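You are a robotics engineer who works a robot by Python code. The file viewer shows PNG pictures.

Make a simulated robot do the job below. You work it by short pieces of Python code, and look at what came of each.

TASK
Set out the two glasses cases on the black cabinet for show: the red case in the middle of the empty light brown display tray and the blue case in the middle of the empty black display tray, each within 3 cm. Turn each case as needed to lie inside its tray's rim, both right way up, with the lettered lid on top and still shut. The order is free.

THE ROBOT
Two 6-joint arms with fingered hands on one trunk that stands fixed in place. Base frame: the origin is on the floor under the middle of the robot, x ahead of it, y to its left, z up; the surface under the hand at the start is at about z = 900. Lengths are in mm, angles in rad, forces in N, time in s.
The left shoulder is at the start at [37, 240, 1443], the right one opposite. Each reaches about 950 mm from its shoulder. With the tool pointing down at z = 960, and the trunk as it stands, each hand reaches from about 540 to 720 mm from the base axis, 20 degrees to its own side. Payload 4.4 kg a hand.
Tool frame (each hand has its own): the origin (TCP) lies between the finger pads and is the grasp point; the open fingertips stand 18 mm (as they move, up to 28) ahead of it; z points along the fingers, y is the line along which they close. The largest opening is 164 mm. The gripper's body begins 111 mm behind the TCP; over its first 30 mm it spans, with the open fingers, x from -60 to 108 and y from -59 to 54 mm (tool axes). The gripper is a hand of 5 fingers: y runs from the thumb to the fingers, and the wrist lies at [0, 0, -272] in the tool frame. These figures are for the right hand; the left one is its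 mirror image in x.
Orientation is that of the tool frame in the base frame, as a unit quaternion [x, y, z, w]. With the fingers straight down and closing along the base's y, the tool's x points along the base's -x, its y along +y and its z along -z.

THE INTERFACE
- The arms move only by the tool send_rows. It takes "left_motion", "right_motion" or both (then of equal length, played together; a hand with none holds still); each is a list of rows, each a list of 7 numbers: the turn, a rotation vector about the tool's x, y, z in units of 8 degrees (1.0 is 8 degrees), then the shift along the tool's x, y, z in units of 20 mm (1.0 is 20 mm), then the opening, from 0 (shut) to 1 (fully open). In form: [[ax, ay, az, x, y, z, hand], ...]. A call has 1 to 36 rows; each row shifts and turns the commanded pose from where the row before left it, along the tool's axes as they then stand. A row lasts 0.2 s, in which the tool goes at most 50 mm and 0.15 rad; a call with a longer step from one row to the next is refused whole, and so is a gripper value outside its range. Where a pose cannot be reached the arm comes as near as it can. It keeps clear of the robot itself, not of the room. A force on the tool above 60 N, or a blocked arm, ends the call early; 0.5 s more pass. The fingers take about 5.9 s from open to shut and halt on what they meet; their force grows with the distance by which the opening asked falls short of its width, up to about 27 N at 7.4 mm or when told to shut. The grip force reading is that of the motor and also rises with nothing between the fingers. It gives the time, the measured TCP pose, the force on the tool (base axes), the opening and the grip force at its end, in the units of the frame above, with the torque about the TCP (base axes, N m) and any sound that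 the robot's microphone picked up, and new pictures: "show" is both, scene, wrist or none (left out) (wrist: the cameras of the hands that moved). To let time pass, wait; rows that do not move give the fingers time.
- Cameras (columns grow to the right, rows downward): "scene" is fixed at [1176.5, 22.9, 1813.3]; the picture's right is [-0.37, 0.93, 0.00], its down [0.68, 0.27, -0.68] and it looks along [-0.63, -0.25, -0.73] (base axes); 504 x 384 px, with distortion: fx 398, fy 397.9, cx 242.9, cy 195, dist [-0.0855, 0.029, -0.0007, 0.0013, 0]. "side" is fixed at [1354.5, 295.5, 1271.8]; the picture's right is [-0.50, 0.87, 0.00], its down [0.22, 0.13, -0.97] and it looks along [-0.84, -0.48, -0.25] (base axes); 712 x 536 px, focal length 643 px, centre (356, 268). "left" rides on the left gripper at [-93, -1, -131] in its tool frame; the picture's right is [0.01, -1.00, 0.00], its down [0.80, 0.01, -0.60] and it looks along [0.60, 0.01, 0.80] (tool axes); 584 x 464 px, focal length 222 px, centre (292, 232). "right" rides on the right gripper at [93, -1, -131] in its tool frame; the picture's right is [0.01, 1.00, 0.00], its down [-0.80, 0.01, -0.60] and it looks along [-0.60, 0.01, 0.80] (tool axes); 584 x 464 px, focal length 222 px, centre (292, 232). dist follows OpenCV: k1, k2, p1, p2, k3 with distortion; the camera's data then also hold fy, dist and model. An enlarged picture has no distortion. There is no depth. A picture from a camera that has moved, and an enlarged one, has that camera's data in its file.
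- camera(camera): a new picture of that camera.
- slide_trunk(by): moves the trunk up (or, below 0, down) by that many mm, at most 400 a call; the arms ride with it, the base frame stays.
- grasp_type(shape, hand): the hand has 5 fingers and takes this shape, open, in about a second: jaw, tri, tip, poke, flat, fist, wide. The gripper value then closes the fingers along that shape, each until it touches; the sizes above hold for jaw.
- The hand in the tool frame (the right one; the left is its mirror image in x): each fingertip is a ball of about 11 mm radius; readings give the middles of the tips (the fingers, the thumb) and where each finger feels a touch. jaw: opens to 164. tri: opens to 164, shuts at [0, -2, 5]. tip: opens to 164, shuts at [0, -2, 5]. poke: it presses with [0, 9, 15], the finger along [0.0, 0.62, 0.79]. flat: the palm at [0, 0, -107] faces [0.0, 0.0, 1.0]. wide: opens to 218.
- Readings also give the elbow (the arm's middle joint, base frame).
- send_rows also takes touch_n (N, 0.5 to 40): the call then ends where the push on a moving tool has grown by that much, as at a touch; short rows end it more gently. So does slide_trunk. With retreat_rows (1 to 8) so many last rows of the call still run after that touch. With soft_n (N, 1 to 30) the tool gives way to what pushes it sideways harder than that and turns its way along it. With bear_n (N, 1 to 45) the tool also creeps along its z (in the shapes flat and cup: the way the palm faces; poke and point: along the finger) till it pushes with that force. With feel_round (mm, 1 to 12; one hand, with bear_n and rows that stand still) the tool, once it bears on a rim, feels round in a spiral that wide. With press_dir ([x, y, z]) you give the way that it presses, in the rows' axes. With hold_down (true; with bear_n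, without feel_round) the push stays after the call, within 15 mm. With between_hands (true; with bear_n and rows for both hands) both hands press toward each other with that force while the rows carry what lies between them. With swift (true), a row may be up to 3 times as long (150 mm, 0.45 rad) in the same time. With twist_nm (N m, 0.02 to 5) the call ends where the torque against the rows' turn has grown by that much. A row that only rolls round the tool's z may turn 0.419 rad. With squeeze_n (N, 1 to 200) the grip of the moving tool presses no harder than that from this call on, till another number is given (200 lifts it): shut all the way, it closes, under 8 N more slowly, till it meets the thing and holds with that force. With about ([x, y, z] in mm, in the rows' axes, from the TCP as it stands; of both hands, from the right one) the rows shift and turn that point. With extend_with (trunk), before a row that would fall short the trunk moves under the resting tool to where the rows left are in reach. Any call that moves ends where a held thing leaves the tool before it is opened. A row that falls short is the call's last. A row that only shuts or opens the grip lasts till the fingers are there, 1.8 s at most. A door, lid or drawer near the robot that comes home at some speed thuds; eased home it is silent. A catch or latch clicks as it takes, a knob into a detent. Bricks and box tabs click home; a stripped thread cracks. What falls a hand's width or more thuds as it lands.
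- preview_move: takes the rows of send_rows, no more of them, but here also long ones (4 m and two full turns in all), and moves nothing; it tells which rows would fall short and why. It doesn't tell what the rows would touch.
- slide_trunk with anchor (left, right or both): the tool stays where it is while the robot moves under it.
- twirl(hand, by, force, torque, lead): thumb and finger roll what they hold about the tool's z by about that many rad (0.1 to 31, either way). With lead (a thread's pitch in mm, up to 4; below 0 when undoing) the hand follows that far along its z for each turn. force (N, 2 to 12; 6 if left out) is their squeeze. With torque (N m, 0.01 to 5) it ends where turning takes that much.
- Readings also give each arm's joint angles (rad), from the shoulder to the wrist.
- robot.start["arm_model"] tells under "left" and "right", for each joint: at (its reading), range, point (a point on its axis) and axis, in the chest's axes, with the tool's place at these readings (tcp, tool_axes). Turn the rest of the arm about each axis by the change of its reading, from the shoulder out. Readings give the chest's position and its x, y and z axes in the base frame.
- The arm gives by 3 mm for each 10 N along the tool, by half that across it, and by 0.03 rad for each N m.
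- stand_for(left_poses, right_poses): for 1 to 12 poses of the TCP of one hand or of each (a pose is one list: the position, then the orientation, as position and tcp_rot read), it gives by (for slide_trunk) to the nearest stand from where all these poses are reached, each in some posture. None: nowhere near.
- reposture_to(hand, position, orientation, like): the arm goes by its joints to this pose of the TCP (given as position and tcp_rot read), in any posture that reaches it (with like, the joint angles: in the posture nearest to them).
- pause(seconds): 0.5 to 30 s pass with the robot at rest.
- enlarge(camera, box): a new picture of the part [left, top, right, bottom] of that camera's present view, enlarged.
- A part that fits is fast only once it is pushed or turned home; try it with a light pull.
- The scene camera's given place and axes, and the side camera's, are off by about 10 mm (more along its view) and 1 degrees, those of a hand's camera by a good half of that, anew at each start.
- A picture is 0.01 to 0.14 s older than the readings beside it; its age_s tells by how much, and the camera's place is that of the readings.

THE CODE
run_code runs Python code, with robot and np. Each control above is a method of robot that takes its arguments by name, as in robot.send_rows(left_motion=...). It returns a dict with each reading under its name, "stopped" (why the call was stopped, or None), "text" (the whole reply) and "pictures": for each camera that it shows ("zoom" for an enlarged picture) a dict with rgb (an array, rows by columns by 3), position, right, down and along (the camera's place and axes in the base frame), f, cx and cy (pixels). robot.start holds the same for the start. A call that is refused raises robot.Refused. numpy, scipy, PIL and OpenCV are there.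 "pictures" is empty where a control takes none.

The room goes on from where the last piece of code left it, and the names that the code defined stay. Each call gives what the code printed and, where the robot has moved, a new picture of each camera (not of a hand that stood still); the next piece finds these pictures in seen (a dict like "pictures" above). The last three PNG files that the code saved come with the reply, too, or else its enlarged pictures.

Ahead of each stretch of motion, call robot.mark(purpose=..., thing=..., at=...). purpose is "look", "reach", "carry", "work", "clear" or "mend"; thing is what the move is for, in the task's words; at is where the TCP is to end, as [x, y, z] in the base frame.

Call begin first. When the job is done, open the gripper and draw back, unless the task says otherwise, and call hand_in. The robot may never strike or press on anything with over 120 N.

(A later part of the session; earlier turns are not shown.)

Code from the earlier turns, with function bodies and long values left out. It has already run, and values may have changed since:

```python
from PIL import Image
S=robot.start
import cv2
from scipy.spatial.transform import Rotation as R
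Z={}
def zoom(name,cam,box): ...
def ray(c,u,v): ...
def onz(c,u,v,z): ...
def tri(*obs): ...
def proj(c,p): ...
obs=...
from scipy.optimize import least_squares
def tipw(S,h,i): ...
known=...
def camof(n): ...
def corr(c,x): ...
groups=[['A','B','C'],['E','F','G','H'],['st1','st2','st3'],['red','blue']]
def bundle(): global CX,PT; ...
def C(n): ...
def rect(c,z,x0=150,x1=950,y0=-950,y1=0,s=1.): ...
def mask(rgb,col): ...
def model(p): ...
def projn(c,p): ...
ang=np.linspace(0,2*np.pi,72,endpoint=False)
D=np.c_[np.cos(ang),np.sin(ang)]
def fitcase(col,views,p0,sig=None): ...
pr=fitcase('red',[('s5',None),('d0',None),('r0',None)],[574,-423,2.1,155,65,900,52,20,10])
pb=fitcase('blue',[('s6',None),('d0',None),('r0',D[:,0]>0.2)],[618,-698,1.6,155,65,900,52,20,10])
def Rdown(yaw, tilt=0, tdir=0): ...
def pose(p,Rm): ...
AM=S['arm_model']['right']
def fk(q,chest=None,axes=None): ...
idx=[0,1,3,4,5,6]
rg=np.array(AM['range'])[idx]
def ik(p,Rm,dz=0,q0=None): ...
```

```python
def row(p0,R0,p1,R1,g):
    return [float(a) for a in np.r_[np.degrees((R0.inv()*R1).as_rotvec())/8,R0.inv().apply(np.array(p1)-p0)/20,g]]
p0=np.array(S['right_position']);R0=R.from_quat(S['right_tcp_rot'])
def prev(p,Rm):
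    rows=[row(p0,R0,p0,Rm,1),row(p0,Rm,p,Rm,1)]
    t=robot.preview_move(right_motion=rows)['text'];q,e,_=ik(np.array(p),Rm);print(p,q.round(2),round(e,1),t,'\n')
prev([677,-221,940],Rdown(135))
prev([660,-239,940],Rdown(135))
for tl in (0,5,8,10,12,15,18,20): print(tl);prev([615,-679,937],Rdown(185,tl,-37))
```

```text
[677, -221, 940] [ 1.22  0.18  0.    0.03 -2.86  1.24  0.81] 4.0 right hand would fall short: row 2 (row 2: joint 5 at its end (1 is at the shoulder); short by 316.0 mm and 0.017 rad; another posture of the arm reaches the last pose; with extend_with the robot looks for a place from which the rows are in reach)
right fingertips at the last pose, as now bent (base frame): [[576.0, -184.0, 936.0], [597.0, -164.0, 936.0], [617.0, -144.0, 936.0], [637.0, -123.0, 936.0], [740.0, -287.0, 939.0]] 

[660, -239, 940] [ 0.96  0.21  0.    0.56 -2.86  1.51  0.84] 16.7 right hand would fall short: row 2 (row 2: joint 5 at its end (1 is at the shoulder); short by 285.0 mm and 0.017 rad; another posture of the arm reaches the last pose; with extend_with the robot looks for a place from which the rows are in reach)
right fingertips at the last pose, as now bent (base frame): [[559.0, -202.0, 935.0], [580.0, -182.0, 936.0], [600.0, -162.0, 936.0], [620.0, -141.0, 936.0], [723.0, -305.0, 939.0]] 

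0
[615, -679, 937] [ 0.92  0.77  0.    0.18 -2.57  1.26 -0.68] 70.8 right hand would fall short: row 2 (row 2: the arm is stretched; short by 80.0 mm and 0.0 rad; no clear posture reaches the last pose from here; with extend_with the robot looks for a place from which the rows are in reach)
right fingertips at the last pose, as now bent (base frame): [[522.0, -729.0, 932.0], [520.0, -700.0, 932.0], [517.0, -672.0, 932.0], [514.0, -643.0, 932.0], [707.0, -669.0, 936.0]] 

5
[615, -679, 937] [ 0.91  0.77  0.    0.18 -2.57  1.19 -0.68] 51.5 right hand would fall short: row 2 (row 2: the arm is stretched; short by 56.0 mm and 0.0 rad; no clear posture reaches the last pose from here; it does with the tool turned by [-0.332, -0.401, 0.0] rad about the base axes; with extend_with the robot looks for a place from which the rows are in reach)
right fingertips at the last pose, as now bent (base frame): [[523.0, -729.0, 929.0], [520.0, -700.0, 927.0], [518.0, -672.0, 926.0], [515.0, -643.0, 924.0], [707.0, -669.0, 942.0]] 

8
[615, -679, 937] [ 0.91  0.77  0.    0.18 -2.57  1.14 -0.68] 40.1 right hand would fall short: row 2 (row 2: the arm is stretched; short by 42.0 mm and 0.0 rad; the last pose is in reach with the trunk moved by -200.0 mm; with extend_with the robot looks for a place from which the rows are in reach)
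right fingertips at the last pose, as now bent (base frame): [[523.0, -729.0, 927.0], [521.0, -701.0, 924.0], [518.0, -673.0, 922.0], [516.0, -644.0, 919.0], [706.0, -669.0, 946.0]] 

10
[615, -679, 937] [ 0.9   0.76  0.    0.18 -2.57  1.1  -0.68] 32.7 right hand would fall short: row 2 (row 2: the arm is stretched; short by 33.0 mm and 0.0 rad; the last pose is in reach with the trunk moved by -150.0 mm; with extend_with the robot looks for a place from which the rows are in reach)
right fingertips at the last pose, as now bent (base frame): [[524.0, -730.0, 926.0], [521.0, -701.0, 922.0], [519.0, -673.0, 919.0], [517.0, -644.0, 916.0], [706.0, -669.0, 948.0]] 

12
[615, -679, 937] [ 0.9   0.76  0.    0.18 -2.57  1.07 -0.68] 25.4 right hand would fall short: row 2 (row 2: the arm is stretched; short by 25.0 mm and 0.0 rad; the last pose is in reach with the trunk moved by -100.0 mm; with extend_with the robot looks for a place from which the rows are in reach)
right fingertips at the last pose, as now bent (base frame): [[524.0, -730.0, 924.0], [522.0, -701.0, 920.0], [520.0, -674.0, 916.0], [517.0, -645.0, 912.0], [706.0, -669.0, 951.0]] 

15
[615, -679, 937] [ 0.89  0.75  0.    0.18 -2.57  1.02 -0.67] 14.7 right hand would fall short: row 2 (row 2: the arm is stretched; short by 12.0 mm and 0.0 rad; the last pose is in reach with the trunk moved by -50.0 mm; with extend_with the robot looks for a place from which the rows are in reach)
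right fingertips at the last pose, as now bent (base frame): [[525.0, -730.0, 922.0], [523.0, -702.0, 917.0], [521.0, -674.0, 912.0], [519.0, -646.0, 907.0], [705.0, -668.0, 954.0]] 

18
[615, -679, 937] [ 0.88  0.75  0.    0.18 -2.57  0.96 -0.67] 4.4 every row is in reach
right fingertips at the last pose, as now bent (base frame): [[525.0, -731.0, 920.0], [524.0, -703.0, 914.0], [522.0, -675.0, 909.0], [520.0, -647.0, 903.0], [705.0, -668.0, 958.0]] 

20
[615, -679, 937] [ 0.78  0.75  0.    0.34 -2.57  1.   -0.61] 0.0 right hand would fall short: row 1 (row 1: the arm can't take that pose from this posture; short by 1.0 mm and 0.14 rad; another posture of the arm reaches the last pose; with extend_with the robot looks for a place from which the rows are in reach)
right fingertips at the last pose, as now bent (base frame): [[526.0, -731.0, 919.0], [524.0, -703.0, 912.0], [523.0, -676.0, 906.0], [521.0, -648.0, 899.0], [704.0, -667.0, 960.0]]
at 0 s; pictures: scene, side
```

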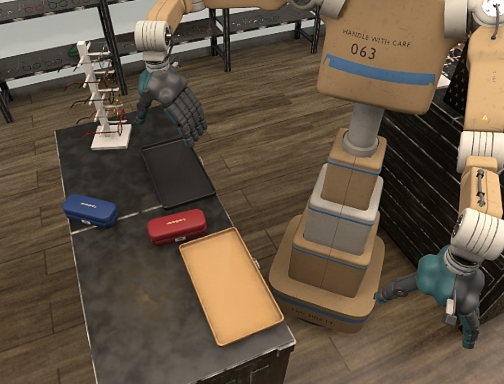

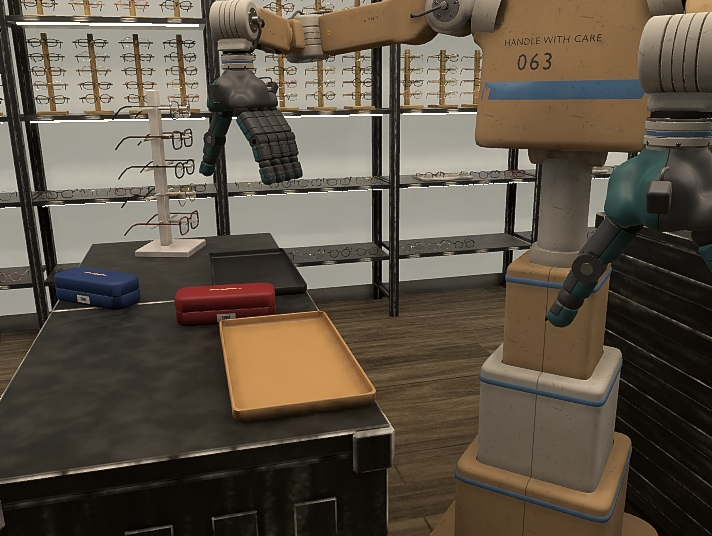

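```python
rg_true=rg.copy()
rg=rg_true.copy();rg[3]=[-4,4];rg[2,0]=0.2
for dz in (0,-100,-150,-200):
  for z in (937,1000):
    for tl,td in ((0,0),(5,90),(5,-90),(8,45),(8,-45),(8,90),(8,-90)):
        q,e,pts=ik(np.array([660,-239,z]),Rdown(135,tl,td),dz,[.8,.3,0,.8,-2.8,1.5,.8]);print(dz,z,tl,td,q.round(2),round(e,1),pts[3].round(0))
rg=rg_true.copy();rg[2,0]=0.2
```

```text
0 937 0 0 [ 0.92  0.19  0.    0.63 -2.91  1.53  0.87] 0.0 [ 336. -258. 1252.]
0 937 5 90 [ 0.92  0.22  0.    0.62 -2.8   1.52  0.83] 0.0 [ 336. -271. 1254.]
0 937 5 -90 [ 0.94  0.15  0.    0.62 -3.02  1.54  0.9 ] 0.0 [ 337. -245. 1253.]
0 937 8 45 [ 0.79  0.22  0.    0.87 -2.81  1.53  0.86] 0.0 [ 306. -282. 1215.]
0 937 8 -45 [ 0.81  0.13  0.    0.87 -3.07  1.56  0.92] 0.0 [ 308. -250. 1214.]
0 937 8 90 [ 0.92  0.25  0.    0.6  -2.73  1.51  0.81] 0.0 [ 336. -278. 1255.]
0 937 8 -90 [ 0.95  0.13  0.    0.6  -3.08  1.53  0.92] 0.0 [ 338. -237. 1255.]
0 1000 0 0 [ 0.91  0.21  0.    0.84 -2.89  1.73  0.9 ] 0.0 [ 334. -268. 1251.]
0 1000 5 90 [ 0.91  0.25  0.    0.83 -2.78  1.71  0.88] 0.0 [ 333. -281. 1252.]
0 1000 5 -90 [ 0.92  0.17  0.    0.83 -3.    1.74  0.91] 0.0 [ 335. -253. 1251.]
0 1000 8 45 [ 0.8   0.25  0.    1.03 -2.78  1.7   0.9 ] 0.0 [ 310. -291. 1222.]
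0 1000 8 -45 [ 0.82  0.16  0.    1.03 -3.05  1.73  0.92] 0.0 [ 312. -257. 1220.]
0 1000 8 90 [ 0.9   0.27  0.    0.82 -2.72  1.7   0.87] 0.0 [ 333. -289. 1253.]
0 1000 8 -90 [ 0.93  0.15  0.    0.82 -3.07  1.74  0.92] 0.0 [ 336. -245. 1251.]
-100 937 0 0 [ 0.93  0.23  0.    0.91 -2.88  1.82  0.91] 0.0 [ 338. -272. 1157.]
-100 937 5 90 [ 0.92  0.27  0.    0.91 -2.76  1.8   0.9 ] 0.0 [ 337. -286. 1159.]
-100 937 5 -90 [ 0.94  0.19  0.    0.91 -2.99  1.83  0.92] 0.0 [ 339. -257. 1157.]
-100 937 8 45 [ 0.82  0.27  0.    1.09 -2.76  1.78  0.93] 0.0 [ 316. -295. 1130.]
-100 937 8 -45 [ 0.85  0.17  0.    1.09 -3.03  1.82  0.92] 0.0 [ 319. -260. 1128.]
-100 937 8 90 [ 0.92  0.29  0.    0.9  -2.7   1.79  0.9 ] 0.0 [ 336. -294. 1159.]
-100 937 8 -90 [ 0.95  0.17  0.    0.9  -3.06  1.83  0.92] 0.0 [ 339. -248. 1157.]
-100 1000 0 0 [ 0.98  0.26  0.    1.   -2.84  1.96  0.94] 0.0 [ 349. -277. 1177.]
-100 1000 5 90 [ 0.97  0.3   0.    0.99 -2.73  1.94  0.94] 0.0 [ 347. -292. 1178.]
-100 1000 5 -90 [ 0.99  0.22  0.    0.99 -2.96  1.97  0.93] 0.0 [ 350. -262. 1176.]
-100 1000 8 45 [ 0.89  0.31  0.    1.16 -2.71  1.91  0.97] 0.0 [ 329. -301. 1151.]
-100 1000 8 -45 [ 0.91  0.2   0.    1.17 -3.    1.96  0.94] 0.0 [ 333. -265. 1149.]
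-100 1000 8 90 [ 0.97  0.32  0.    0.99 -2.66  1.92  0.94] 0.0 [ 346. -300. 1179.]
-100 1000 8 -90 [ 1.    0.19  0.    0.99 -3.03  1.97  0.92] 0.0 [ 350. -253. 1176.]
-150 937 0 0 [ 0.97  0.25  0.    0.99 -2.85  1.93  0.93] 0.0 [ 346. -276. 1122.]
-150 937 5 90 [ 0.96  0.29  0.    0.98 -2.73  1.91  0.94] 0.0 [ 345. -290. 1123.]
-150 937 5 -90 [ 0.98  0.21  0.    0.98 -2.97  1.94  0.92] 0.0 [ 347. -261. 1122.]
-150 937 8 45 [ 0.87  0.3   0.    1.15 -2.72  1.89  0.96] 0.0 [ 326. -300. 1096.]
-150 937 8 -45 [ 0.89  0.2   0.    1.15 -3.01  1.93  0.93] 0.0 [ 330. -264. 1094.]
-150 937 8 90 [ 0.96  0.32  0.    0.97 -2.67  1.9   0.93] 0.0 [ 344. -299. 1124.]
-150 937 8 -90 [ 0.99  0.19  0.    0.97 -3.04  1.95  0.92] 0.0 [ 348. -252. 1121.]
-150 1000 0 0 [ 1.07  0.29  0.    0.96 -2.82  2.01  0.94] 9.8 [ 363. -277. 1157.]
-150 1000 5 90 [ 1.04  0.33  0.    1.   -2.7   2.01  0.96] 4.8 [ 359. -294. 1153.]
-150 1000 5 -90 [ 1.09  0.25  0.    0.94 -2.93  2.01  0.92] 12.9 [ 366. -261. 1159.]
-150 1000 8 45 [ 0.95  0.33  0.    1.19 -2.68  2.    1.  ] 0.0 [ 342. -305. 1124.]
-150 1000 8 -45 [ 0.99  0.23  0.    1.13 -2.97  2.01  0.94] 12.2 [ 350. -267. 1128.]
-150 1000 8 90 [ 1.03  0.35  0.    1.02 -2.62  2.01  0.97] 0.8 [ 356. -303. 1150.]
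-150 1000 8 -90 [ 1.1   0.22  0.    0.92 -3.    2.01  0.92] 14.0 [ 367. -252. 1160.]
-200 937 0 0 [ 1.04  0.28  0.    1.   -2.82  2.01  0.94] 4.2 [ 358. -278. 1096.]
-200 937 5 90 [ 1.02  0.32  0.    1.02 -2.7   2.    0.96] 0.0 [ 355. -294. 1093.]
-200 937 5 -90 [ 1.06  0.24  0.    0.97 -2.94  2.01  0.93] 7.5 [ 361. -262. 1098.]
-200 937 8 45 [ 0.93  0.33  0.    1.19 -2.69  1.98  0.99] 0.0 [ 339. -305. 1068.]
-200 937 8 -45 [ 0.97  0.23  0.    1.16 -2.97  2.01  0.94] 5.9 [ 345. -267. 1068.]
-200 937 8 90 [ 1.01  0.34  0.    1.01 -2.63  1.99  0.97] 0.0 [ 353. -303. 1094.]
-200 937 8 -90 [ 1.07  0.21  0.    0.96 -3.01  2.01  0.92] 8.7 [ 362. -253. 1099.]
-200 1000 0 0 [ 1.2   0.31  0.    0.82 -2.8   2.01  0.92] 27.4 [ 380. -272. 1154.]
-200 1000 5 90 [ 1.17  0.35  0.    0.85 -2.69  2.01  0.94] 23.8 [ 377. -288. 1149.]
-200 1000 5 -90 [ 1.22  0.27  0.    0.79 -2.91  2.01  0.91] 29.6 [ 383. -256. 1158.]
-200 1000 8 45 [ 1.06  0.36  0.    1.09 -2.65  2.01  0.99] 21.7 [ 361. -304. 1111.]
-200 1000 8 -45 [ 1.12  0.26  0.    1.   -2.94  2.01  0.93] 33.4 [ 370. -264. 1121.]
-200 1000 8 90 [ 1.15  0.37  0.    0.88 -2.61  2.01  0.95] 20.7 [ 374. -298. 1145.]
-200 1000 8 -90 [ 1.24  0.25  0.    0.78 -2.98  2.01  0.9 ] 30.3 [ 383. -247. 1159.]
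at 0 s; pictures: none, as the robot has not moved
```

```python
zoom('r2','right',[298,203,398,283])
zoom('d4','side',[168,262,288,352])
zoom('d5','side',[40,243,160,333])
```

```text
at 0 s; pictures: r2.png, d4.png, d5.png
```

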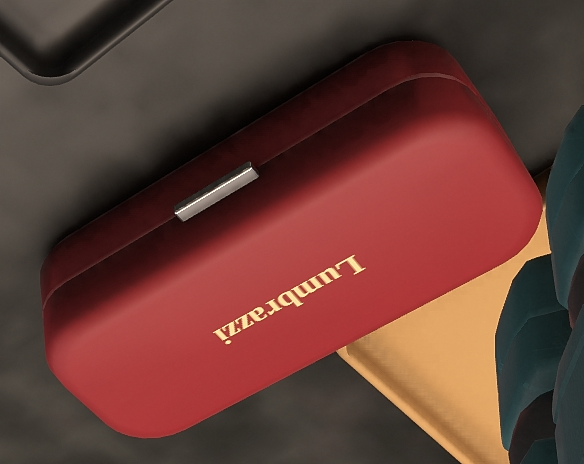

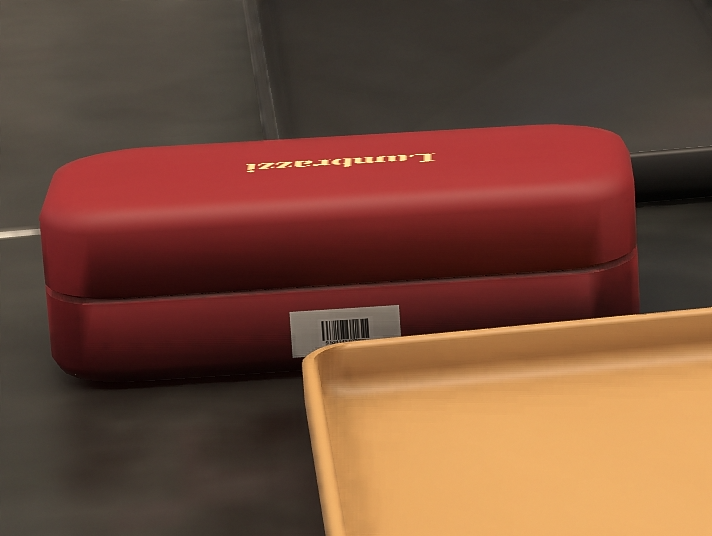

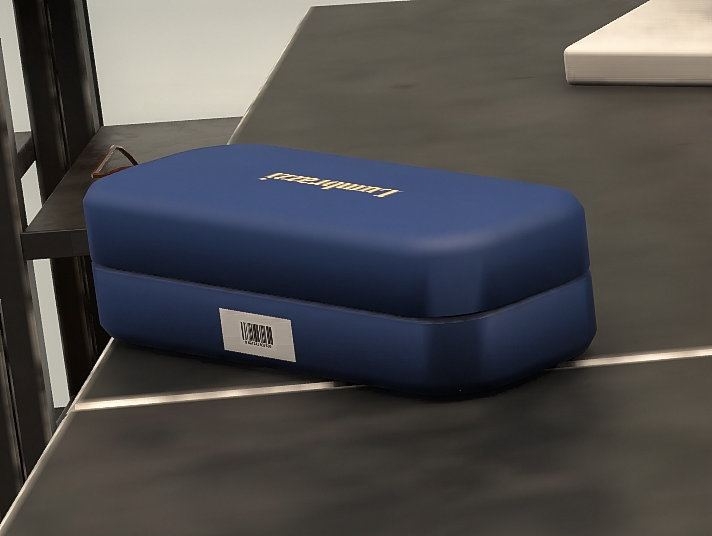

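```python
def hv(a): return np.array([np.cos(np.radians(a)),np.sin(np.radians(a)),0])
def Rg(yaw,a,b):
    # a: lean toward the fingers' side, b: lean toward -x tool
    v=a*hv(yaw)+b*hv(yaw-90);return Rdown(yaw,np.linalg.norm(v),np.degrees(np.arctan2(v[1],v[0])))
tips70=np.array([[43,46,17],[14,46,17],[-14,46,17],[-43,46,17],[0,-49,13]])
def grasp(c,yaw,a,b,u,zth):
    Rm=Rg(yaw,a,b);t=Rm.apply(tips70);mid=(t[:4].mean(0)+t[4])/2
    p=np.array([c[0],c[1],0])+u*hv(yaw+90)-mid;p[2]=zth-t[4,2];return p,Rm
brown=np.mean([PT[k] for k in 'EFGH'],0);black=(PT['A']+PT['C'])/2
print(brown,black)
for a,b in (('E','H'),('F','G'),('A','B')):
    d=PT[b]-PT[a];print(np.degrees(np.arctan2(d[1],d[0])))
# seam / tab heights
def onplane(c,u,v,p,n):
    o,d=ray(c,u,v);return o+d*((p-o)@n)/(d@n)
cr=np.array([pr[0],pr[1],0]);cb=np.array([pb[0],pb[1],0])
print('seam',onplane(C('d4'),345,286,cr+35*hv(41),hv(41)),onplane(C('d5'),260,292,cb+35*hv(5),hv(5)))
for uv in ((175,211),(252,163),(182,221),(259,175)):
    p=onplane(C('r2'),*uv,cr-(39 if uv in((175,211),(252,163)) else 35)*hv(41),hv(41));print('tab',(p-cr)@hv(131),p[2])
G={'red':grasp(pr,41,10,3,27,919),'brown':grasp(brown,135,10,3,27,922),'blue':grasp(pb,5,10,7,27,918),'black':grasp(black,135,10,7,27,921)}
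for k,(p,Rm) in G.items():
    print(k,p.round(0),(p+Rm.apply(tips70))[:,2].round(0))
    for dz in (-80,-110,-140):
        for up in (0,60):
            q,e,pts=ik(p+[0,0,up],Rm,dz);print('   ',dz,up,q.round(2),round(e,1),pts[3].round(0))
```

```text
[ 677.26484221 -220.89065417  918.02468141] [ 343.30357745 -553.5585808   915.85473793]
44.98102973749132
45.025583180059215
44.77327021030919
seam [ 600.41213836 -400.68122372  926.60065683] [ 651.44156755 -690.90720185  927.86312184]
tab -13.447024650035036 932.4340507064378
tab 16.28264186185118 931.9223339071686
tab -13.620720792921347 933.7122484452962
tab 15.942956948219209 933.9280999905416
red [ 555. -404.  940.] [929. 931. 932. 934. 919.]
    -80 0 [ 0.43  0.63  0.    1.52 -2.44  1.77  2.55] 0.0 [ 197. -438. 1112.]
    -80 60 [ 0.49  0.7   0.    1.59 -2.35  1.87  2.61] 0.0 [ 211. -454. 1137.]
    -110 0 [ 0.46  0.66  0.    1.56 -2.4   1.82  2.58] 0.0 [ 203. -446. 1094.]
    -110 60 [ 0.53  0.73  0.    1.61 -2.31  1.92  2.65] 0.0 [ 219. -461. 1121.]
    -140 0 [ 0.49  0.7   0.    1.59 -2.35  1.87  2.61] 0.0 [ 211. -454. 1077.]
    -140 60 [ 0.57  0.77  0.    1.62 -2.26  1.97  2.68] 0.0 [ 228. -467. 1107.]
brown [ 658. -241.  943.] [932. 934. 935. 937. 922.]
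    -80 0 [ 1.01  0.3   0.    0.66 -2.68  1.74  0.84] 0.0 [ 354. -286. 1210.]
    -80 60 [ 1.04  0.33  0.    0.78 -2.65  1.89  0.89] 0.0 [ 358. -294. 1221.]
    -110 0 [ 1.02  0.31  0.    0.73 -2.66  1.82  0.87] 0.0 [ 355. -290. 1183.]
    -110 60 [ 1.06  0.34  0.    0.82 -2.63  1.95  0.91] 0.0 [ 362. -296. 1200.]
    -140 0 [ 1.04  0.33  0.    0.78 -2.65  1.89  0.89] 0.0 [ 358. -294. 1161.]
    -140 60 [ 1.09  0.36  0.    0.84 -2.61  2.    0.93] 0.0 [ 366. -298. 1183.]
blue [ 613. -671.  939.] [925. 929. 932. 936. 918.]
    -80 0 [ 0.92  0.83  0.    0.33 -2.55  1.27  2.5 ] 0.0 [ 298. -458. 1260.]
    -80 60 [ 0.87  0.88  0.    0.57 -2.52  1.45  2.58] 0.0 [ 281. -476. 1259.]
    -110 0 [ 0.87  0.86  0.    0.49 -2.53  1.38  2.55] 0.0 [ 286. -469. 1224.]
    -110 60 [ 0.88  0.91  0.    0.63 -2.51  1.52  2.6 ] 0.0 [ 279. -482. 1237.]
    -140 0 [ 0.87  0.88  0.    0.57 -2.52  1.45  2.58] 0.0 [ 281. -476. 1199.]
    -140 60 [ 0.9   0.93  0.    0.66 -2.51  1.58  2.61] 0.0 [ 280. -485. 1218.]
black [ 324. -575.  942.] [928. 932. 935. 939. 921.]
    -80 0 [-0.18  1.33  0.    1.58 -1.6   1.45  0.71] 0.0 [  15. -588. 1269.]
    -80 60 [-0.25  1.56  0.    1.64 -1.38  1.37  0.73] 0.0 [  17. -598. 1346.]
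    -110 0 [-0.21  1.44  0.    1.61 -1.49  1.42  0.73] 0.0 [  15. -594. 1275.]
    -110 60 [-0.33  1.71  0.    1.65 -1.22  1.29  0.7 ] 0.0 [  24. -595. 1370.]
    -140 0 [-0.25  1.56  0.    1.64 -1.38  1.37  0.73] 0.0 [  17. -598. 1286.]
    -140 60 [-0.48  1.93  0.    1.63 -0.98  1.16  0.6 ] 5.1 [  47. -578. 1406.]
at 0 s; pictures: none, as the robot has not moved
```

```python
from scipy.spatial.transform import Slerp
cur=S
def now(): return np.array(cur['right_position'],float),R.from_quat(cur['right_tcp_rot'])
def ease(t): return t*t*(3-2*t)
def bez(ps,t):
    ps=[np.array(p,float) for p in ps]
    while len(ps)>1: ps=[a*(1-t)+b*t for a,b in zip(ps,ps[1:])]
    return ps[0]
def path(ps,Ra,Rb,ga,gb,n,rw=(0,1),gw=(0,1)):
    sl=Slerp([0,1],R.concatenate([Ra,Rb]));out=[]
    for i in range(1,n+1):
        t=i/n;s=.35*t+.65*ease(t);w=np.clip((t-rw[0])/(rw[1]-rw[0]),0,1);w=.5*w+.5*ease(w)
        out.append((bez(ps,s),sl(min(w,1)),ga+(gb-ga)*np.clip((t-gw[0])/(gw[1]-gw[0]),0,1)))
    return out
def torows(p,Rm,way):
    rows=[]
    for p1,R1,g in way: rows.append(row(p,Rm,p1,R1,g));p,Rm=p1,R1
    return rows
def show(r):
    global cur;cur=r
    p,Rm=now()
    print('stopped',r['stopped'],'t',r['t'],'pos',p,'F',r['right_wrist_force'],'T',r['right_wrist_torque'],'w',r['right_width'],'gf',r['right_grasp_force'],'q',r['right_joint angles'])
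    print('tips',r['right_fingertips']);print((p+Rm.apply(r['right_fingertips'])).round(1))
    print({k:v for k,v in r.items() if k not in S})
pg,Rr=G['red'];hov=pg+[0,0,55]
robot.mark(purpose='reach',thing='red glasses case',at=[float(a) for a in pg])
show(robot.slide_trunk(by=-100));print(cur['chest position'],cur['left_position'])
p,Rm=now()
way=path([p,(p+hov)/2+[0,0,15],hov],Rm,Rr,1,.59,14,gw=(0,.85))
rows=torows(p,Rm,way)
print(robot.preview_move(right_motion=rows)['text'])
up=np.array([0,0,50])
seq=[(hov,Rr),(pg,Rr),(pg+up,Rr),(G['brown'][0]+up,G['brown'][1]),G['brown'],(G['brown'][0]+up*1.3,G['brown'][1]),(G['blue'][0]+up*1.2,G['blue'][1]),G['blue'],(G['blue'][0]+up,G['blue'][1]),(G['black'][0]+up,G['black'][1]),G['black'],(G['black'][0]+up*1.2,G['black'][1])]
w=[];a,b=p,Rm
for p1,R1 in seq:
    n=6 if np.linalg.norm(p1-a)>100 else 1
    w+=path([a,p1],b,R1,.6,.6,n);a,b=p1,R1
print(len(w),robot.preview_move(right_motion=torows(p,Rm,w))['text'])
q=cur['right_joint angles']
for p1,R1,g in w:
    q,e,_=ik(p1,R1,-100,q);print(p1.round(0),q.round(2),round(e,1))
```

```text
stopped None t 1.7 pos [ 382.8 -531.5 1027.4] F [0.3, 0.9, -0.4] T [0.04, 0.02, 0.01] w 164.1 gf 0.0 q [0.014, 1.456, 0.0, 1.859, -1.677, 1.609, 1.861]
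tips [[43.3, 92.7, 7.4], [13.2, 92.1, 6.9], [-14.1, 93.2, 6.5], [-43.5, 92.8, 7.1], [0.3, -96.2, 4.5]]
[[ 339.3 -438.9 1020.6]
 [ 369.4 -439.4 1020.9]
 [ 396.7 -438.2 1021.2]
 [ 426.1 -438.6 1020.4]
 [ 382.7 -627.7 1022.5]]
{}
[8.2, -2.9, 1333.2] [652.3, 242.5, 933.0]
every row is in reach
right fingertips at the last pose, as now bent (base frame): [[594.0, -310.0, 1004.0], [613.0, -332.0, 1006.0], [631.0, -353.0, 1008.0], [650.0, -375.0, 1009.0], [482.0, -466.0, 977.0]]
32 every row is in reach
right fingertips at the last pose, as now bent (base frame): [[225.0, -538.0, 1008.0], [245.0, -518.0, 1011.0], [265.0, -499.0, 1015.0], [286.0, -479.0, 1018.0], [388.0, -640.0, 984.0]]
[ 401. -518. 1024.] [ 0.14  1.28  0.    1.81 -1.8   1.75  1.95] 0.0
[ 432. -495. 1018.] [ 0.24  1.14  0.    1.77 -1.91  1.83  2.1 ] 0.0
[ 469. -468. 1011.] [ 0.34  1.    0.    1.73 -2.03  1.89  2.26] 0.0
[ 506. -440. 1004.] [ 0.42  0.87  0.    1.68 -2.16  1.91  2.41] 0.0
[ 537. -417.  999.] [ 0.48  0.77  0.    1.63 -2.27  1.91  2.54] 0.0
[ 555. -404.  995.] [ 0.51  0.72  0.    1.6  -2.33  1.9   2.63] 0.0
[ 555. -404.  940.] [ 0.45  0.65  0.    1.55 -2.41  1.81  2.57] 0.0
[ 555. -404.  990.] [ 0.5   0.71  0.    1.6  -2.34  1.89  2.63] 0.0
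[ 566. -386.  991.] [ 0.55  0.67  0.    1.55 -2.35  1.91  2.42] 0.0
[ 584. -357.  991.] [ 0.63  0.6   0.    1.45 -2.39  1.94  2.12] 0.0
[ 607. -322.  992.] [ 0.73  0.51  0.    1.31 -2.45  1.96  1.77] 0.0
[ 629. -288.  992.] [ 0.85  0.43  0.    1.13 -2.52  1.96  1.42] 0.0
[ 647. -259.  993.] [ 0.96  0.37  0.    0.95 -2.59  1.94  1.11] 0.0
[ 658. -241.  993.] [ 1.04  0.33  0.    0.8  -2.64  1.91  0.9 ] 0.0
[ 658. -241.  943.] [ 1.02  0.31  0.    0.71 -2.67  1.8   0.86] 0.0
[ 658. -241. 1008.] [ 1.06  0.34  0.    0.82 -2.63  1.94  0.91] 0.0
[ 654. -287. 1007.] [ 0.97  0.42  0.    0.93 -2.56  1.93  1.15] 0.0
[ 646. -364. 1006.] [ 0.87  0.56  0.    1.03 -2.47  1.89  1.49] 0.0
[ 636. -456. 1004.] [ 0.79  0.71  0.    1.05 -2.4   1.79  1.85] 0.0
[ 626. -548. 1002.] [ 0.76  0.82  0.    0.97 -2.39  1.68  2.18] 0.0
[ 618. -625. 1000.] [ 0.8   0.88  0.    0.8  -2.44  1.58  2.43] 0.0
[ 613. -671.  999.] [ 0.87  0.9   0.    0.61 -2.51  1.5   2.59] 0.0
[ 613. -671.  939.] [ 0.88  0.85  0.    0.45 -2.54  1.35  2.54] 0.0
[ 613. -671.  989.] [ 0.87  0.89  0.    0.59 -2.52  1.48  2.59] 0.0
[ 583. -661.  990.] [ 0.68  0.96  0.    0.86 -2.34  1.55  2.41] 0.0
[ 531. -643.  990.] [ 0.46  1.08  0.    1.11 -2.08  1.58  2.12] 0.0
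[ 469. -623.  991.] [ 0.24  1.21  0.    1.31 -1.81  1.55  1.75] 0.0
[ 406. -602.  991.] [ 0.04  1.36  0.    1.45 -1.59  1.5   1.35] 0.0
[ 355. -585.  992.] [-0.15  1.5   0.    1.57 -1.42  1.42  0.98] 0.0
[ 324. -575.  992.] [-0.27  1.6   0.    1.64 -1.33  1.35  0.73] 0.0
[ 324. -575.  942.] [-0.2   1.4   0.    1.6  -1.53  1.43  0.73] 0.0
[ 324. -575. 1002.] [-0.3   1.65  0.    1.65 -1.28  1.32  0.72] 0.0
at 2 s; pictures: scene, right, left, side
```

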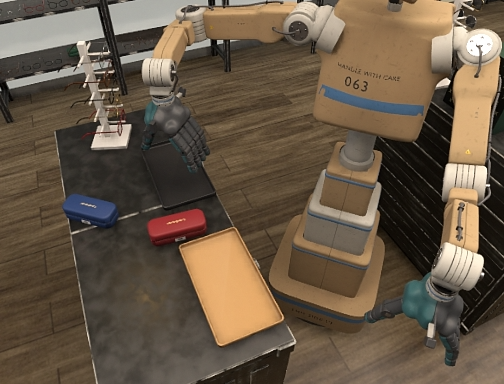

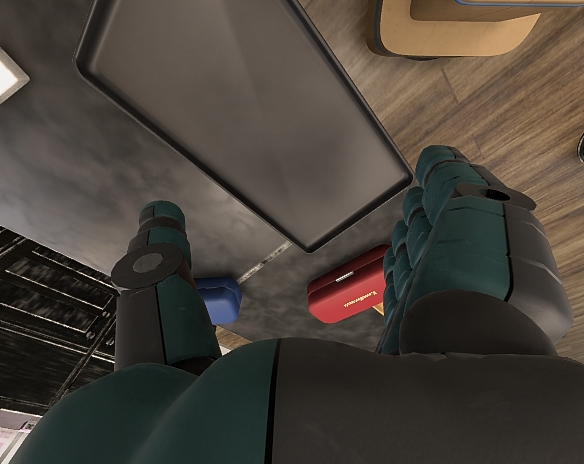

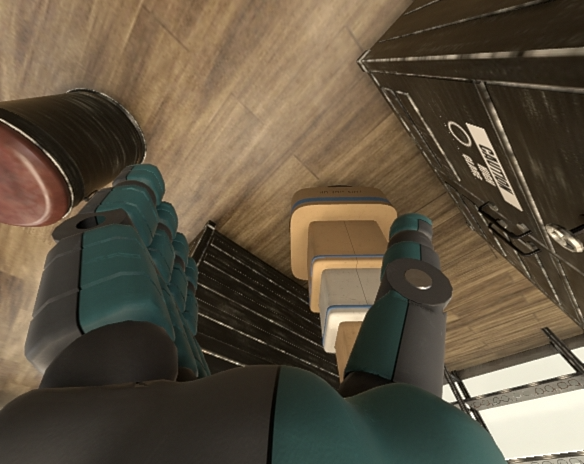

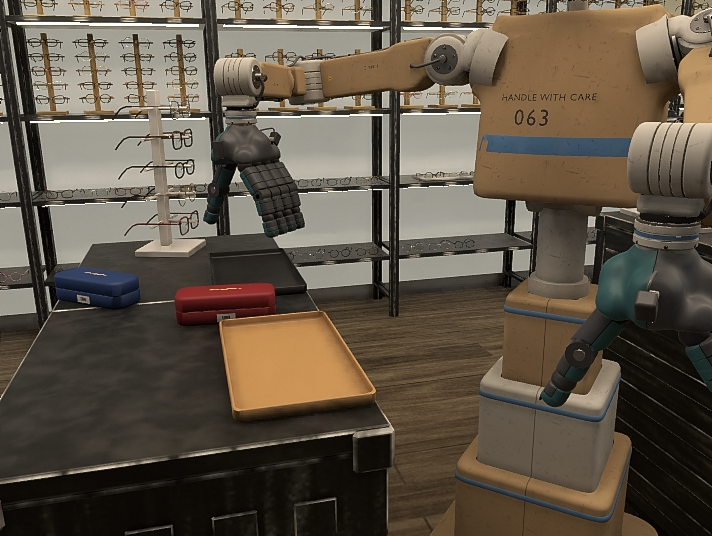

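```python
Z['r3']=seen['right']
show(robot.send_rows(right_motion=rows,show='wrist'))
Z['r4']=cur['pictures']['right']
def overlay(n,ps,out):
    c=C(n);im=c['rgb'].copy()
    for p_ in ps:
        hull=cv2.convexHull(projn(c,model(p_)).round().astype('i4'));cv2.polylines(im,[hull],True,(0,255,0),1)
        cv2.circle(im,tuple(proj(c,[p_[0],p_[1],952]).round().astype(int).tolist()),2,(0,255,0),-1)
    Image.fromarray(im).resize((im.shape[1]*2,im.shape[0]*2)).save(out)
overlay('r4',[pr],'ov.png')
for n in ('r3','r4'):
    print(n,{k:proj(C(n),PT[k]).round(0) for k in ('A','B','C','E','F','red')})
```

```text
stopped None t 5.7 pos [ 553.2 -402.1  997.3] F [0.0, 0.3, 0.1] T [0.01, 0.0, 0.0] w 97.3 gf 0.1 q [0.489, 0.744, 0.0, 1.662, -2.295, 1.906, 2.667]
tips [[42.9, 59.8, 7.2], [14.0, 59.9, 6.5], [-14.3, 59.8, 7.2], [-43.1, 60.1, 6.8], [-0.3, -63.2, 2.7]]
[[ 570.9 -330.3  998.4]
 [ 589.6 -352.2 1000.7]
 [ 608.  -373.7 1001.6]
 [ 626.9 -395.3 1003.6]
 [ 507.  -443.1  983.5]]
{"right joints allow a turn about the tool's z of": [0.349, -5.585]}
r3 {'A': array([76., 63.]), 'B': array([309., 254.]), 'C': array([416., 179.]), 'E': array([366., 301.]), 'F': array([465., 254.]), 'red': array([360., 300.])}
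r4 {'A': array([-155.,  267.]), 'B': array([191., 220.]), 'C': array([92., -7.]), 'E': array([330., 202.]), 'F': array([354., -13.]), 'red': array([286., 217.])}
at 6 s; pictures: scene, right, side, ov.png
```

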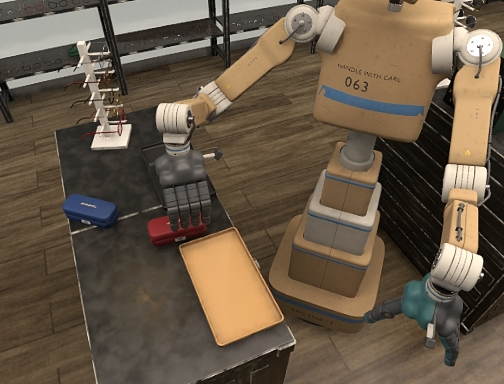

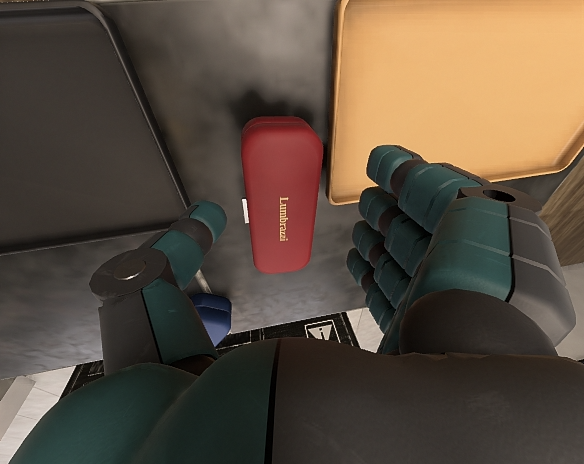

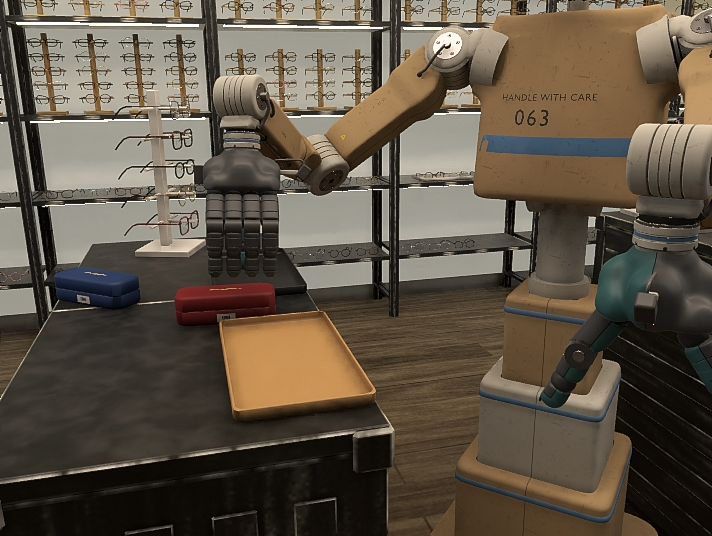

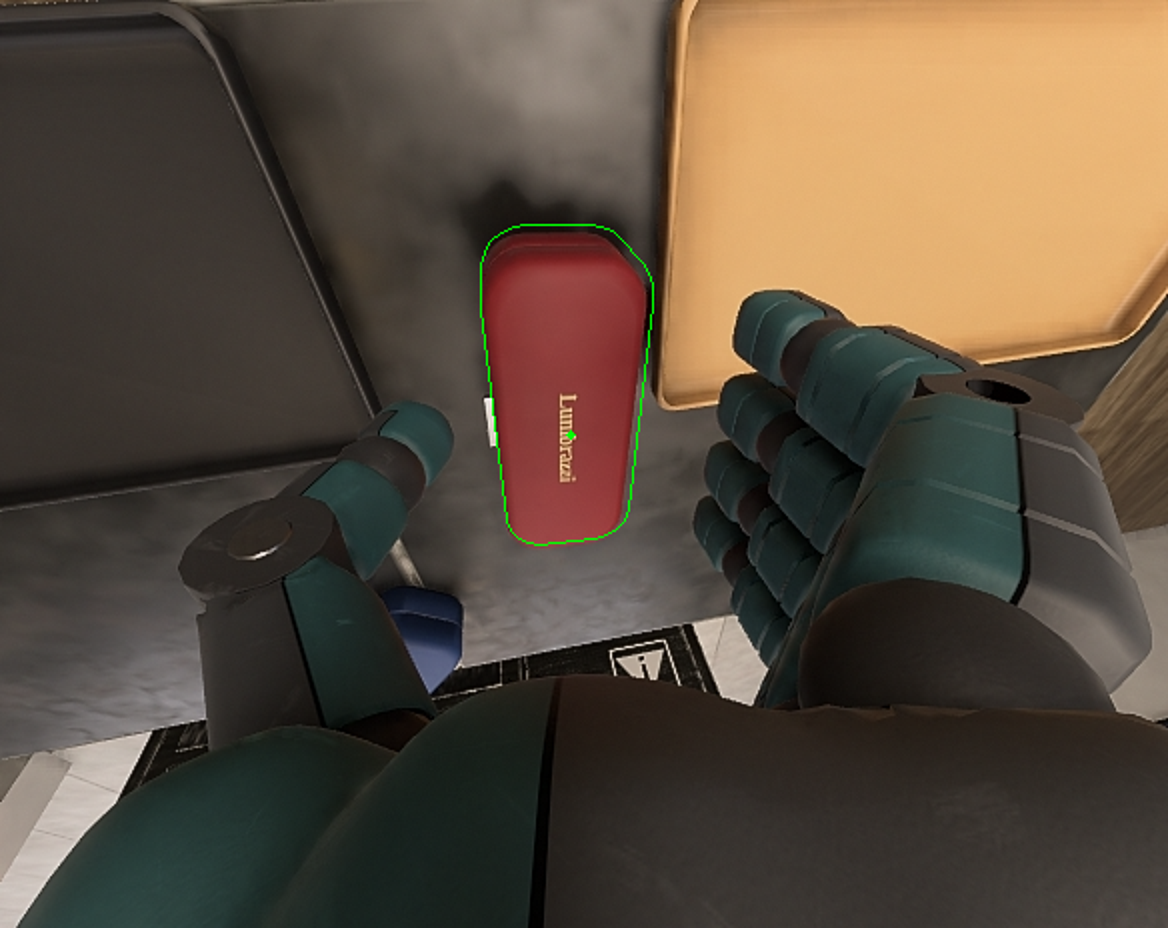

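```python
obs['A'].append(('r3',76,63));obs['B'].append(('r3',308,252));obs['red']+=[('r3',359,299),('r4',284,219)]
obs['E'].append(('r4',331,203));obs['H'].append(('r4',567,169))
bundle()
zoom('r5','right',[180,105,400,280])
sg=np.array([100,100,1,30,30,2,20,10,6])
pr=fitcase('red',[('s5',None),('d0',D[:,1]<0.3),('r2',None),('r5',None)],[574,-423,2.28,160,67,900,52,20,8],sg)
pb=fitcase('blue',[('s6',None),('d5',None),('r0',D[:,0]>0.2)],[618,-698,1.65,160,67,900,52,20,8],sg)
cr=np.array([pr[0],pr[1],0])
print('seam',onplane(C('d4'),345,286,cr+34*hv(41),hv(41)),onplane(C('r4'),280,123,cr+81*hv(131),hv(131)))
for uv in ((242,199),(246,223)):
    p=onplane(C('r4'),*uv,cr-38*hv(41),hv(41));p2=onz(C('r4'),*uv,930);print('tab',(p-cr)@hv(131),p[2],(p2-cr)@hv(131),(p2-cr)@hv(41))
for uv in ((328,190),(331,100)):
    p=onz(C('r4'),*uv,PT['E'][2]);print('rim',(p-cr)@hv(131),(p-cr)@hv(41))
```

```text
kn s3 [1.2 2.7]
kn d2 [-2.6 -0. ]
kn s4 [ 1.7 -2.2]
[[-0.116 -7.842 -4.879  0.012  0.001  0.003]
 [-2.37  -0.326  0.658 -0.012 -0.012  0.007]
 [-0.324  4.415 -2.574  0.002  0.003 -0.003]]
A [ 291.1 -724.1  914.9]
B [ 513.2 -503.8  914.2]
C [ 393.6 -384.7  915.1]
E [ 623.7 -392.9  917.6]
F [ 508.2 -271.9  917.7]
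G [729.3 -50.5 918.2]
H [ 847.3 -168.5  917.6]
red [ 573.1 -424.6  952. ]
blue [ 617.  -699.6  952.2]
st1 [ 356.8 -896.   914.7]
st2 [ 303.2 -777.1  914.5]
st3 [ 186.3 -834.5  914.7]
sttop [ 272.6 -881.3 1277.9]
red [ 573.52 -424.86    2.28  164.06   67.05  902.34   48.12   21.29    2.99] 130.44394360936772 0.9168161928381958
blue [ 616.22 -700.63    1.65  164.27   69.67  902.27   47.77   21.42    4.94] 94.75997915310386 0.5886645097593858
seam [ 598.87417605 -402.19751571  925.6363133 ] [ 519.72644145 -364.29511175  932.84791686]
tab 21.15757064333122 945.2395464714947 12.012956936962501 -39.02327134360722
tab -13.05702090657274 936.3025497086218 -17.808308682051308 -38.40302756899756
rim 8.06836511266581 53.36281495986988
rim 94.23524723479198 44.73516310501068
at 6 s; pictures: r5.png, redfit.png, bluefit.png
```

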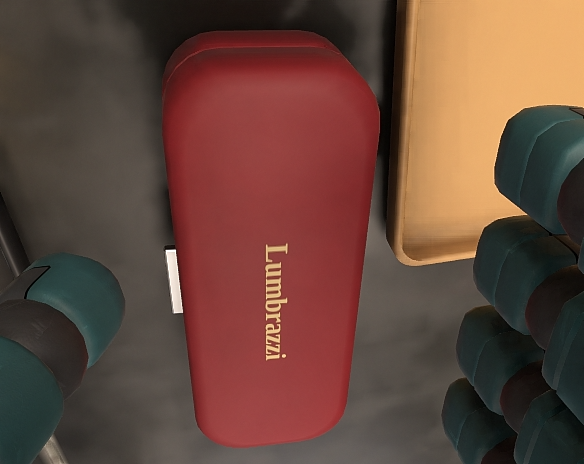

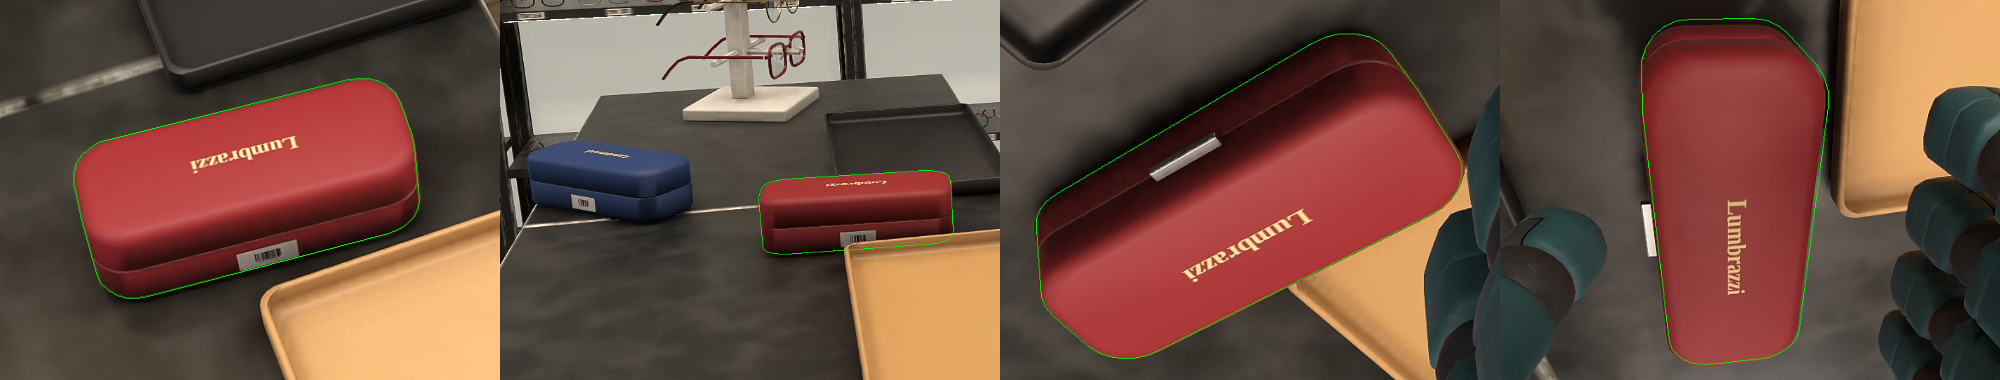

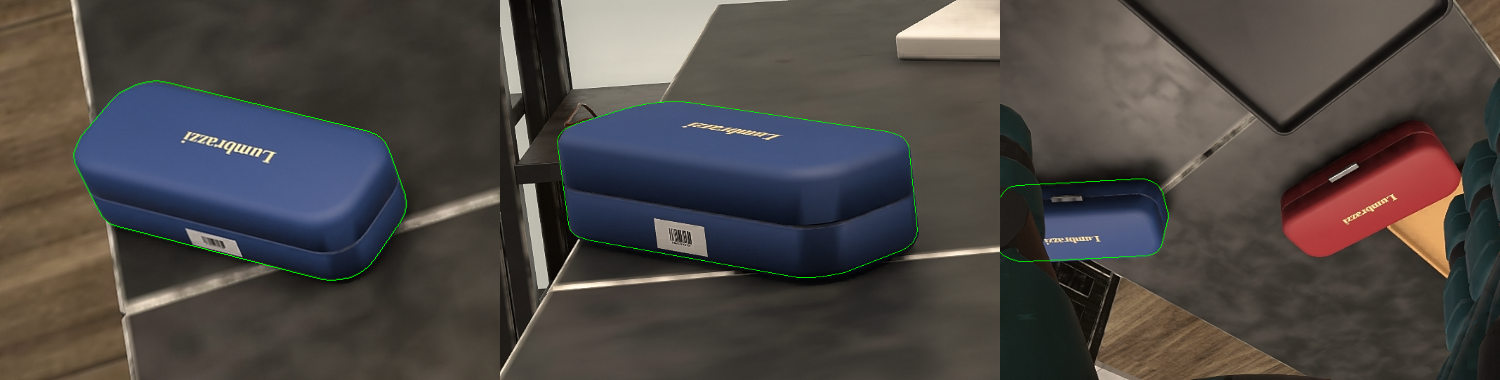

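```python
tips70=np.array([[43,45,7],[14,45,7],[-14,45,7],[-43,45,7],[0,-48,3]])
brown=np.mean([PT[k] for k in 'EFGH'],0);black=(PT['A']+PT['C'])/2
pg,Rr=grasp(pr,40.5,11,2,27,920)
print(pg,(pg+Rr.apply(tips70)).round(1))
robot.mark(purpose='reach',thing='red glasses case',at=[float(a) for a in pg])
p,Rm=now()
way=path([p,pg+[0,0,30],pg],Rm,Rr,.59,.55,9,rw=(0,.5))
show(robot.send_rows(right_motion=torows(p,Rm,way),touch_n=4,squeeze_n=15))
if cur['stopped'] is None and np.linalg.norm(now()[0]-pg)<3.5:
    show(robot.send_rows(right_motion=[[0,0,0,0,0,0,0]]*2,squeeze_n=15));print(cur['text'])
    zoom('d6','side',[160,240,300,345])
```

```text
[ 556.26516978 -403.8541168   932.10003258] [[ 563.1 -341.6  932.3]
 [ 581.9 -363.7  933.3]
 [ 600.  -385.   934.3]
 [ 618.7 -407.1  935.3]
 [ 521.  -434.3  920. ]]
stopped None t 8.8 pos [ 553.9 -404.2  932.2] F [0.1, -0.4, -0.1] T [-0.01, 0.0, 0.0] w 91.4 gf 0.2 q [0.422, 0.677, 0.0, 1.573, -2.365, 1.785, 2.59]
tips [[42.9, 56.7, 5.7], [14.0, 57.2, 5.3], [-13.8, 57.1, 6.6], [-42.9, 56.6, 6.8], [-0.4, -60.3, 2.6]]
[[ 569.4 -334.7  935.6]
 [ 588.4 -356.4  937. ]
 [ 606.5 -377.5  936.6]
 [ 624.9 -400.   937.3]
 [ 509.6 -442.9  918.6]]
{"right joints allow a turn about the tool's z of": [0.349, -5.585]}
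stopped None t 10.9 pos [ 555.4 -406.6  932.5] F [-0.6, 0.0, -0.3] T [0.02, 0.0, -0.03] w 64.4 gf 15.0 q [0.422, 0.677, 0.0, 1.571, -2.367, 1.785, 2.59]
tips [[43.4, 42.4, 5.6], [14.0, 41.2, 6.5], [-13.7, 42.5, 5.7], [-43.6, 41.3, 6.0], [-0.1, -47.0, 3.3]]
[[ 559.9 -345.8  933.4]
 [ 578.1 -368.9  933.2]
 [ 596.9 -389.3  935.1]
 [ 615.4 -412.8  935.6]
 [ 520.9 -436.5  920.6]]
{'left_mean force': [0.1, 0.01, 0.0], 'right_mean force': [-0.06, 0.09, -0.11], 'right_touch': [[43.2, 32.5, 5.5], [13.8, 33.2, 5.2], [-13.5, 32.9, 5.3], [-43.0, 33.6, 5.3], [-0.2, -36.0, 5.1]], "right joints allow a turn about the tool's z of": [0.349, -5.585]}
t: 10.9
left_position: [653.0, 240.5, 932.5]
left_tcp_rot: [0.001, 1.0, 0.001, -0.001]
left_wrist_force: [-0.2, -0.4, -0.5]
left_mean force: [0.1, 0.01, 0.0]
left_wrist_torque: [0.01, -0.01, -0.02]
left_width: 163.8
left_grasp_force: 0.0
left_shape: jaw
left_fingertips: [[-43.2, 93.2, 6.5], [-14.2, 92.8, 5.6], [14.2, 93.4, 5.5], [43.5, 93.2, 6.2], [-0.4, -97.4, 3.2]]
left_joint angles: [0.873, 0.234, 0.0, 1.037, 0.269, -1.873, 1.709]
left_elbow: [324.0, 280.2, 1139.7]
right_position: [555.4, -406.6, 932.5]
right_tcp_rot: [0.417, 0.904, 0.077, 0.053]
right_wrist_force: [-0.6, 0.0, -0.3]
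right_mean force: [-0.06, 0.09, -0.11]
right_wrist_torque: [0.02, 0.0, -0.03]
right_width: 64.4
right_grasp_force: 15.0
right_shape: jaw
right_fingertips: [[43.4, 42.4, 5.6], [14.0, 41.2, 6.5], [-13.7, 42.5, 5.7], [-43.6, 41.3, 6.0], [-0.1, -47.0, 3.3]]
right_touch: [[43.2, 32.5, 5.5], [13.8, 33.2, 5.2], [-13.5, 32.9, 5.3], [-43.0, 33.6, 5.3], [-0.2, -36.0, 5.1]]
right_joint angles: [0.422, 0.677, 0.0, 1.571, -2.367, 1.785, 2.59]
right_elbow: [191.3, -448.6, 1103.7]
right joints allow a turn about the tool's z of: [0.349, -5.585]
trunk travel left (down, up): [-587.0, 155.0]
chest position: [12.0, -2.5, 1333.2]
chest axes: [[0.9999, 0.0, -0.0128], [0.0, 1.0, 0.0015], [0.0128, -0.0015, 0.9999]]
at 11 s; pictures: scene, right, side, d6.png
```

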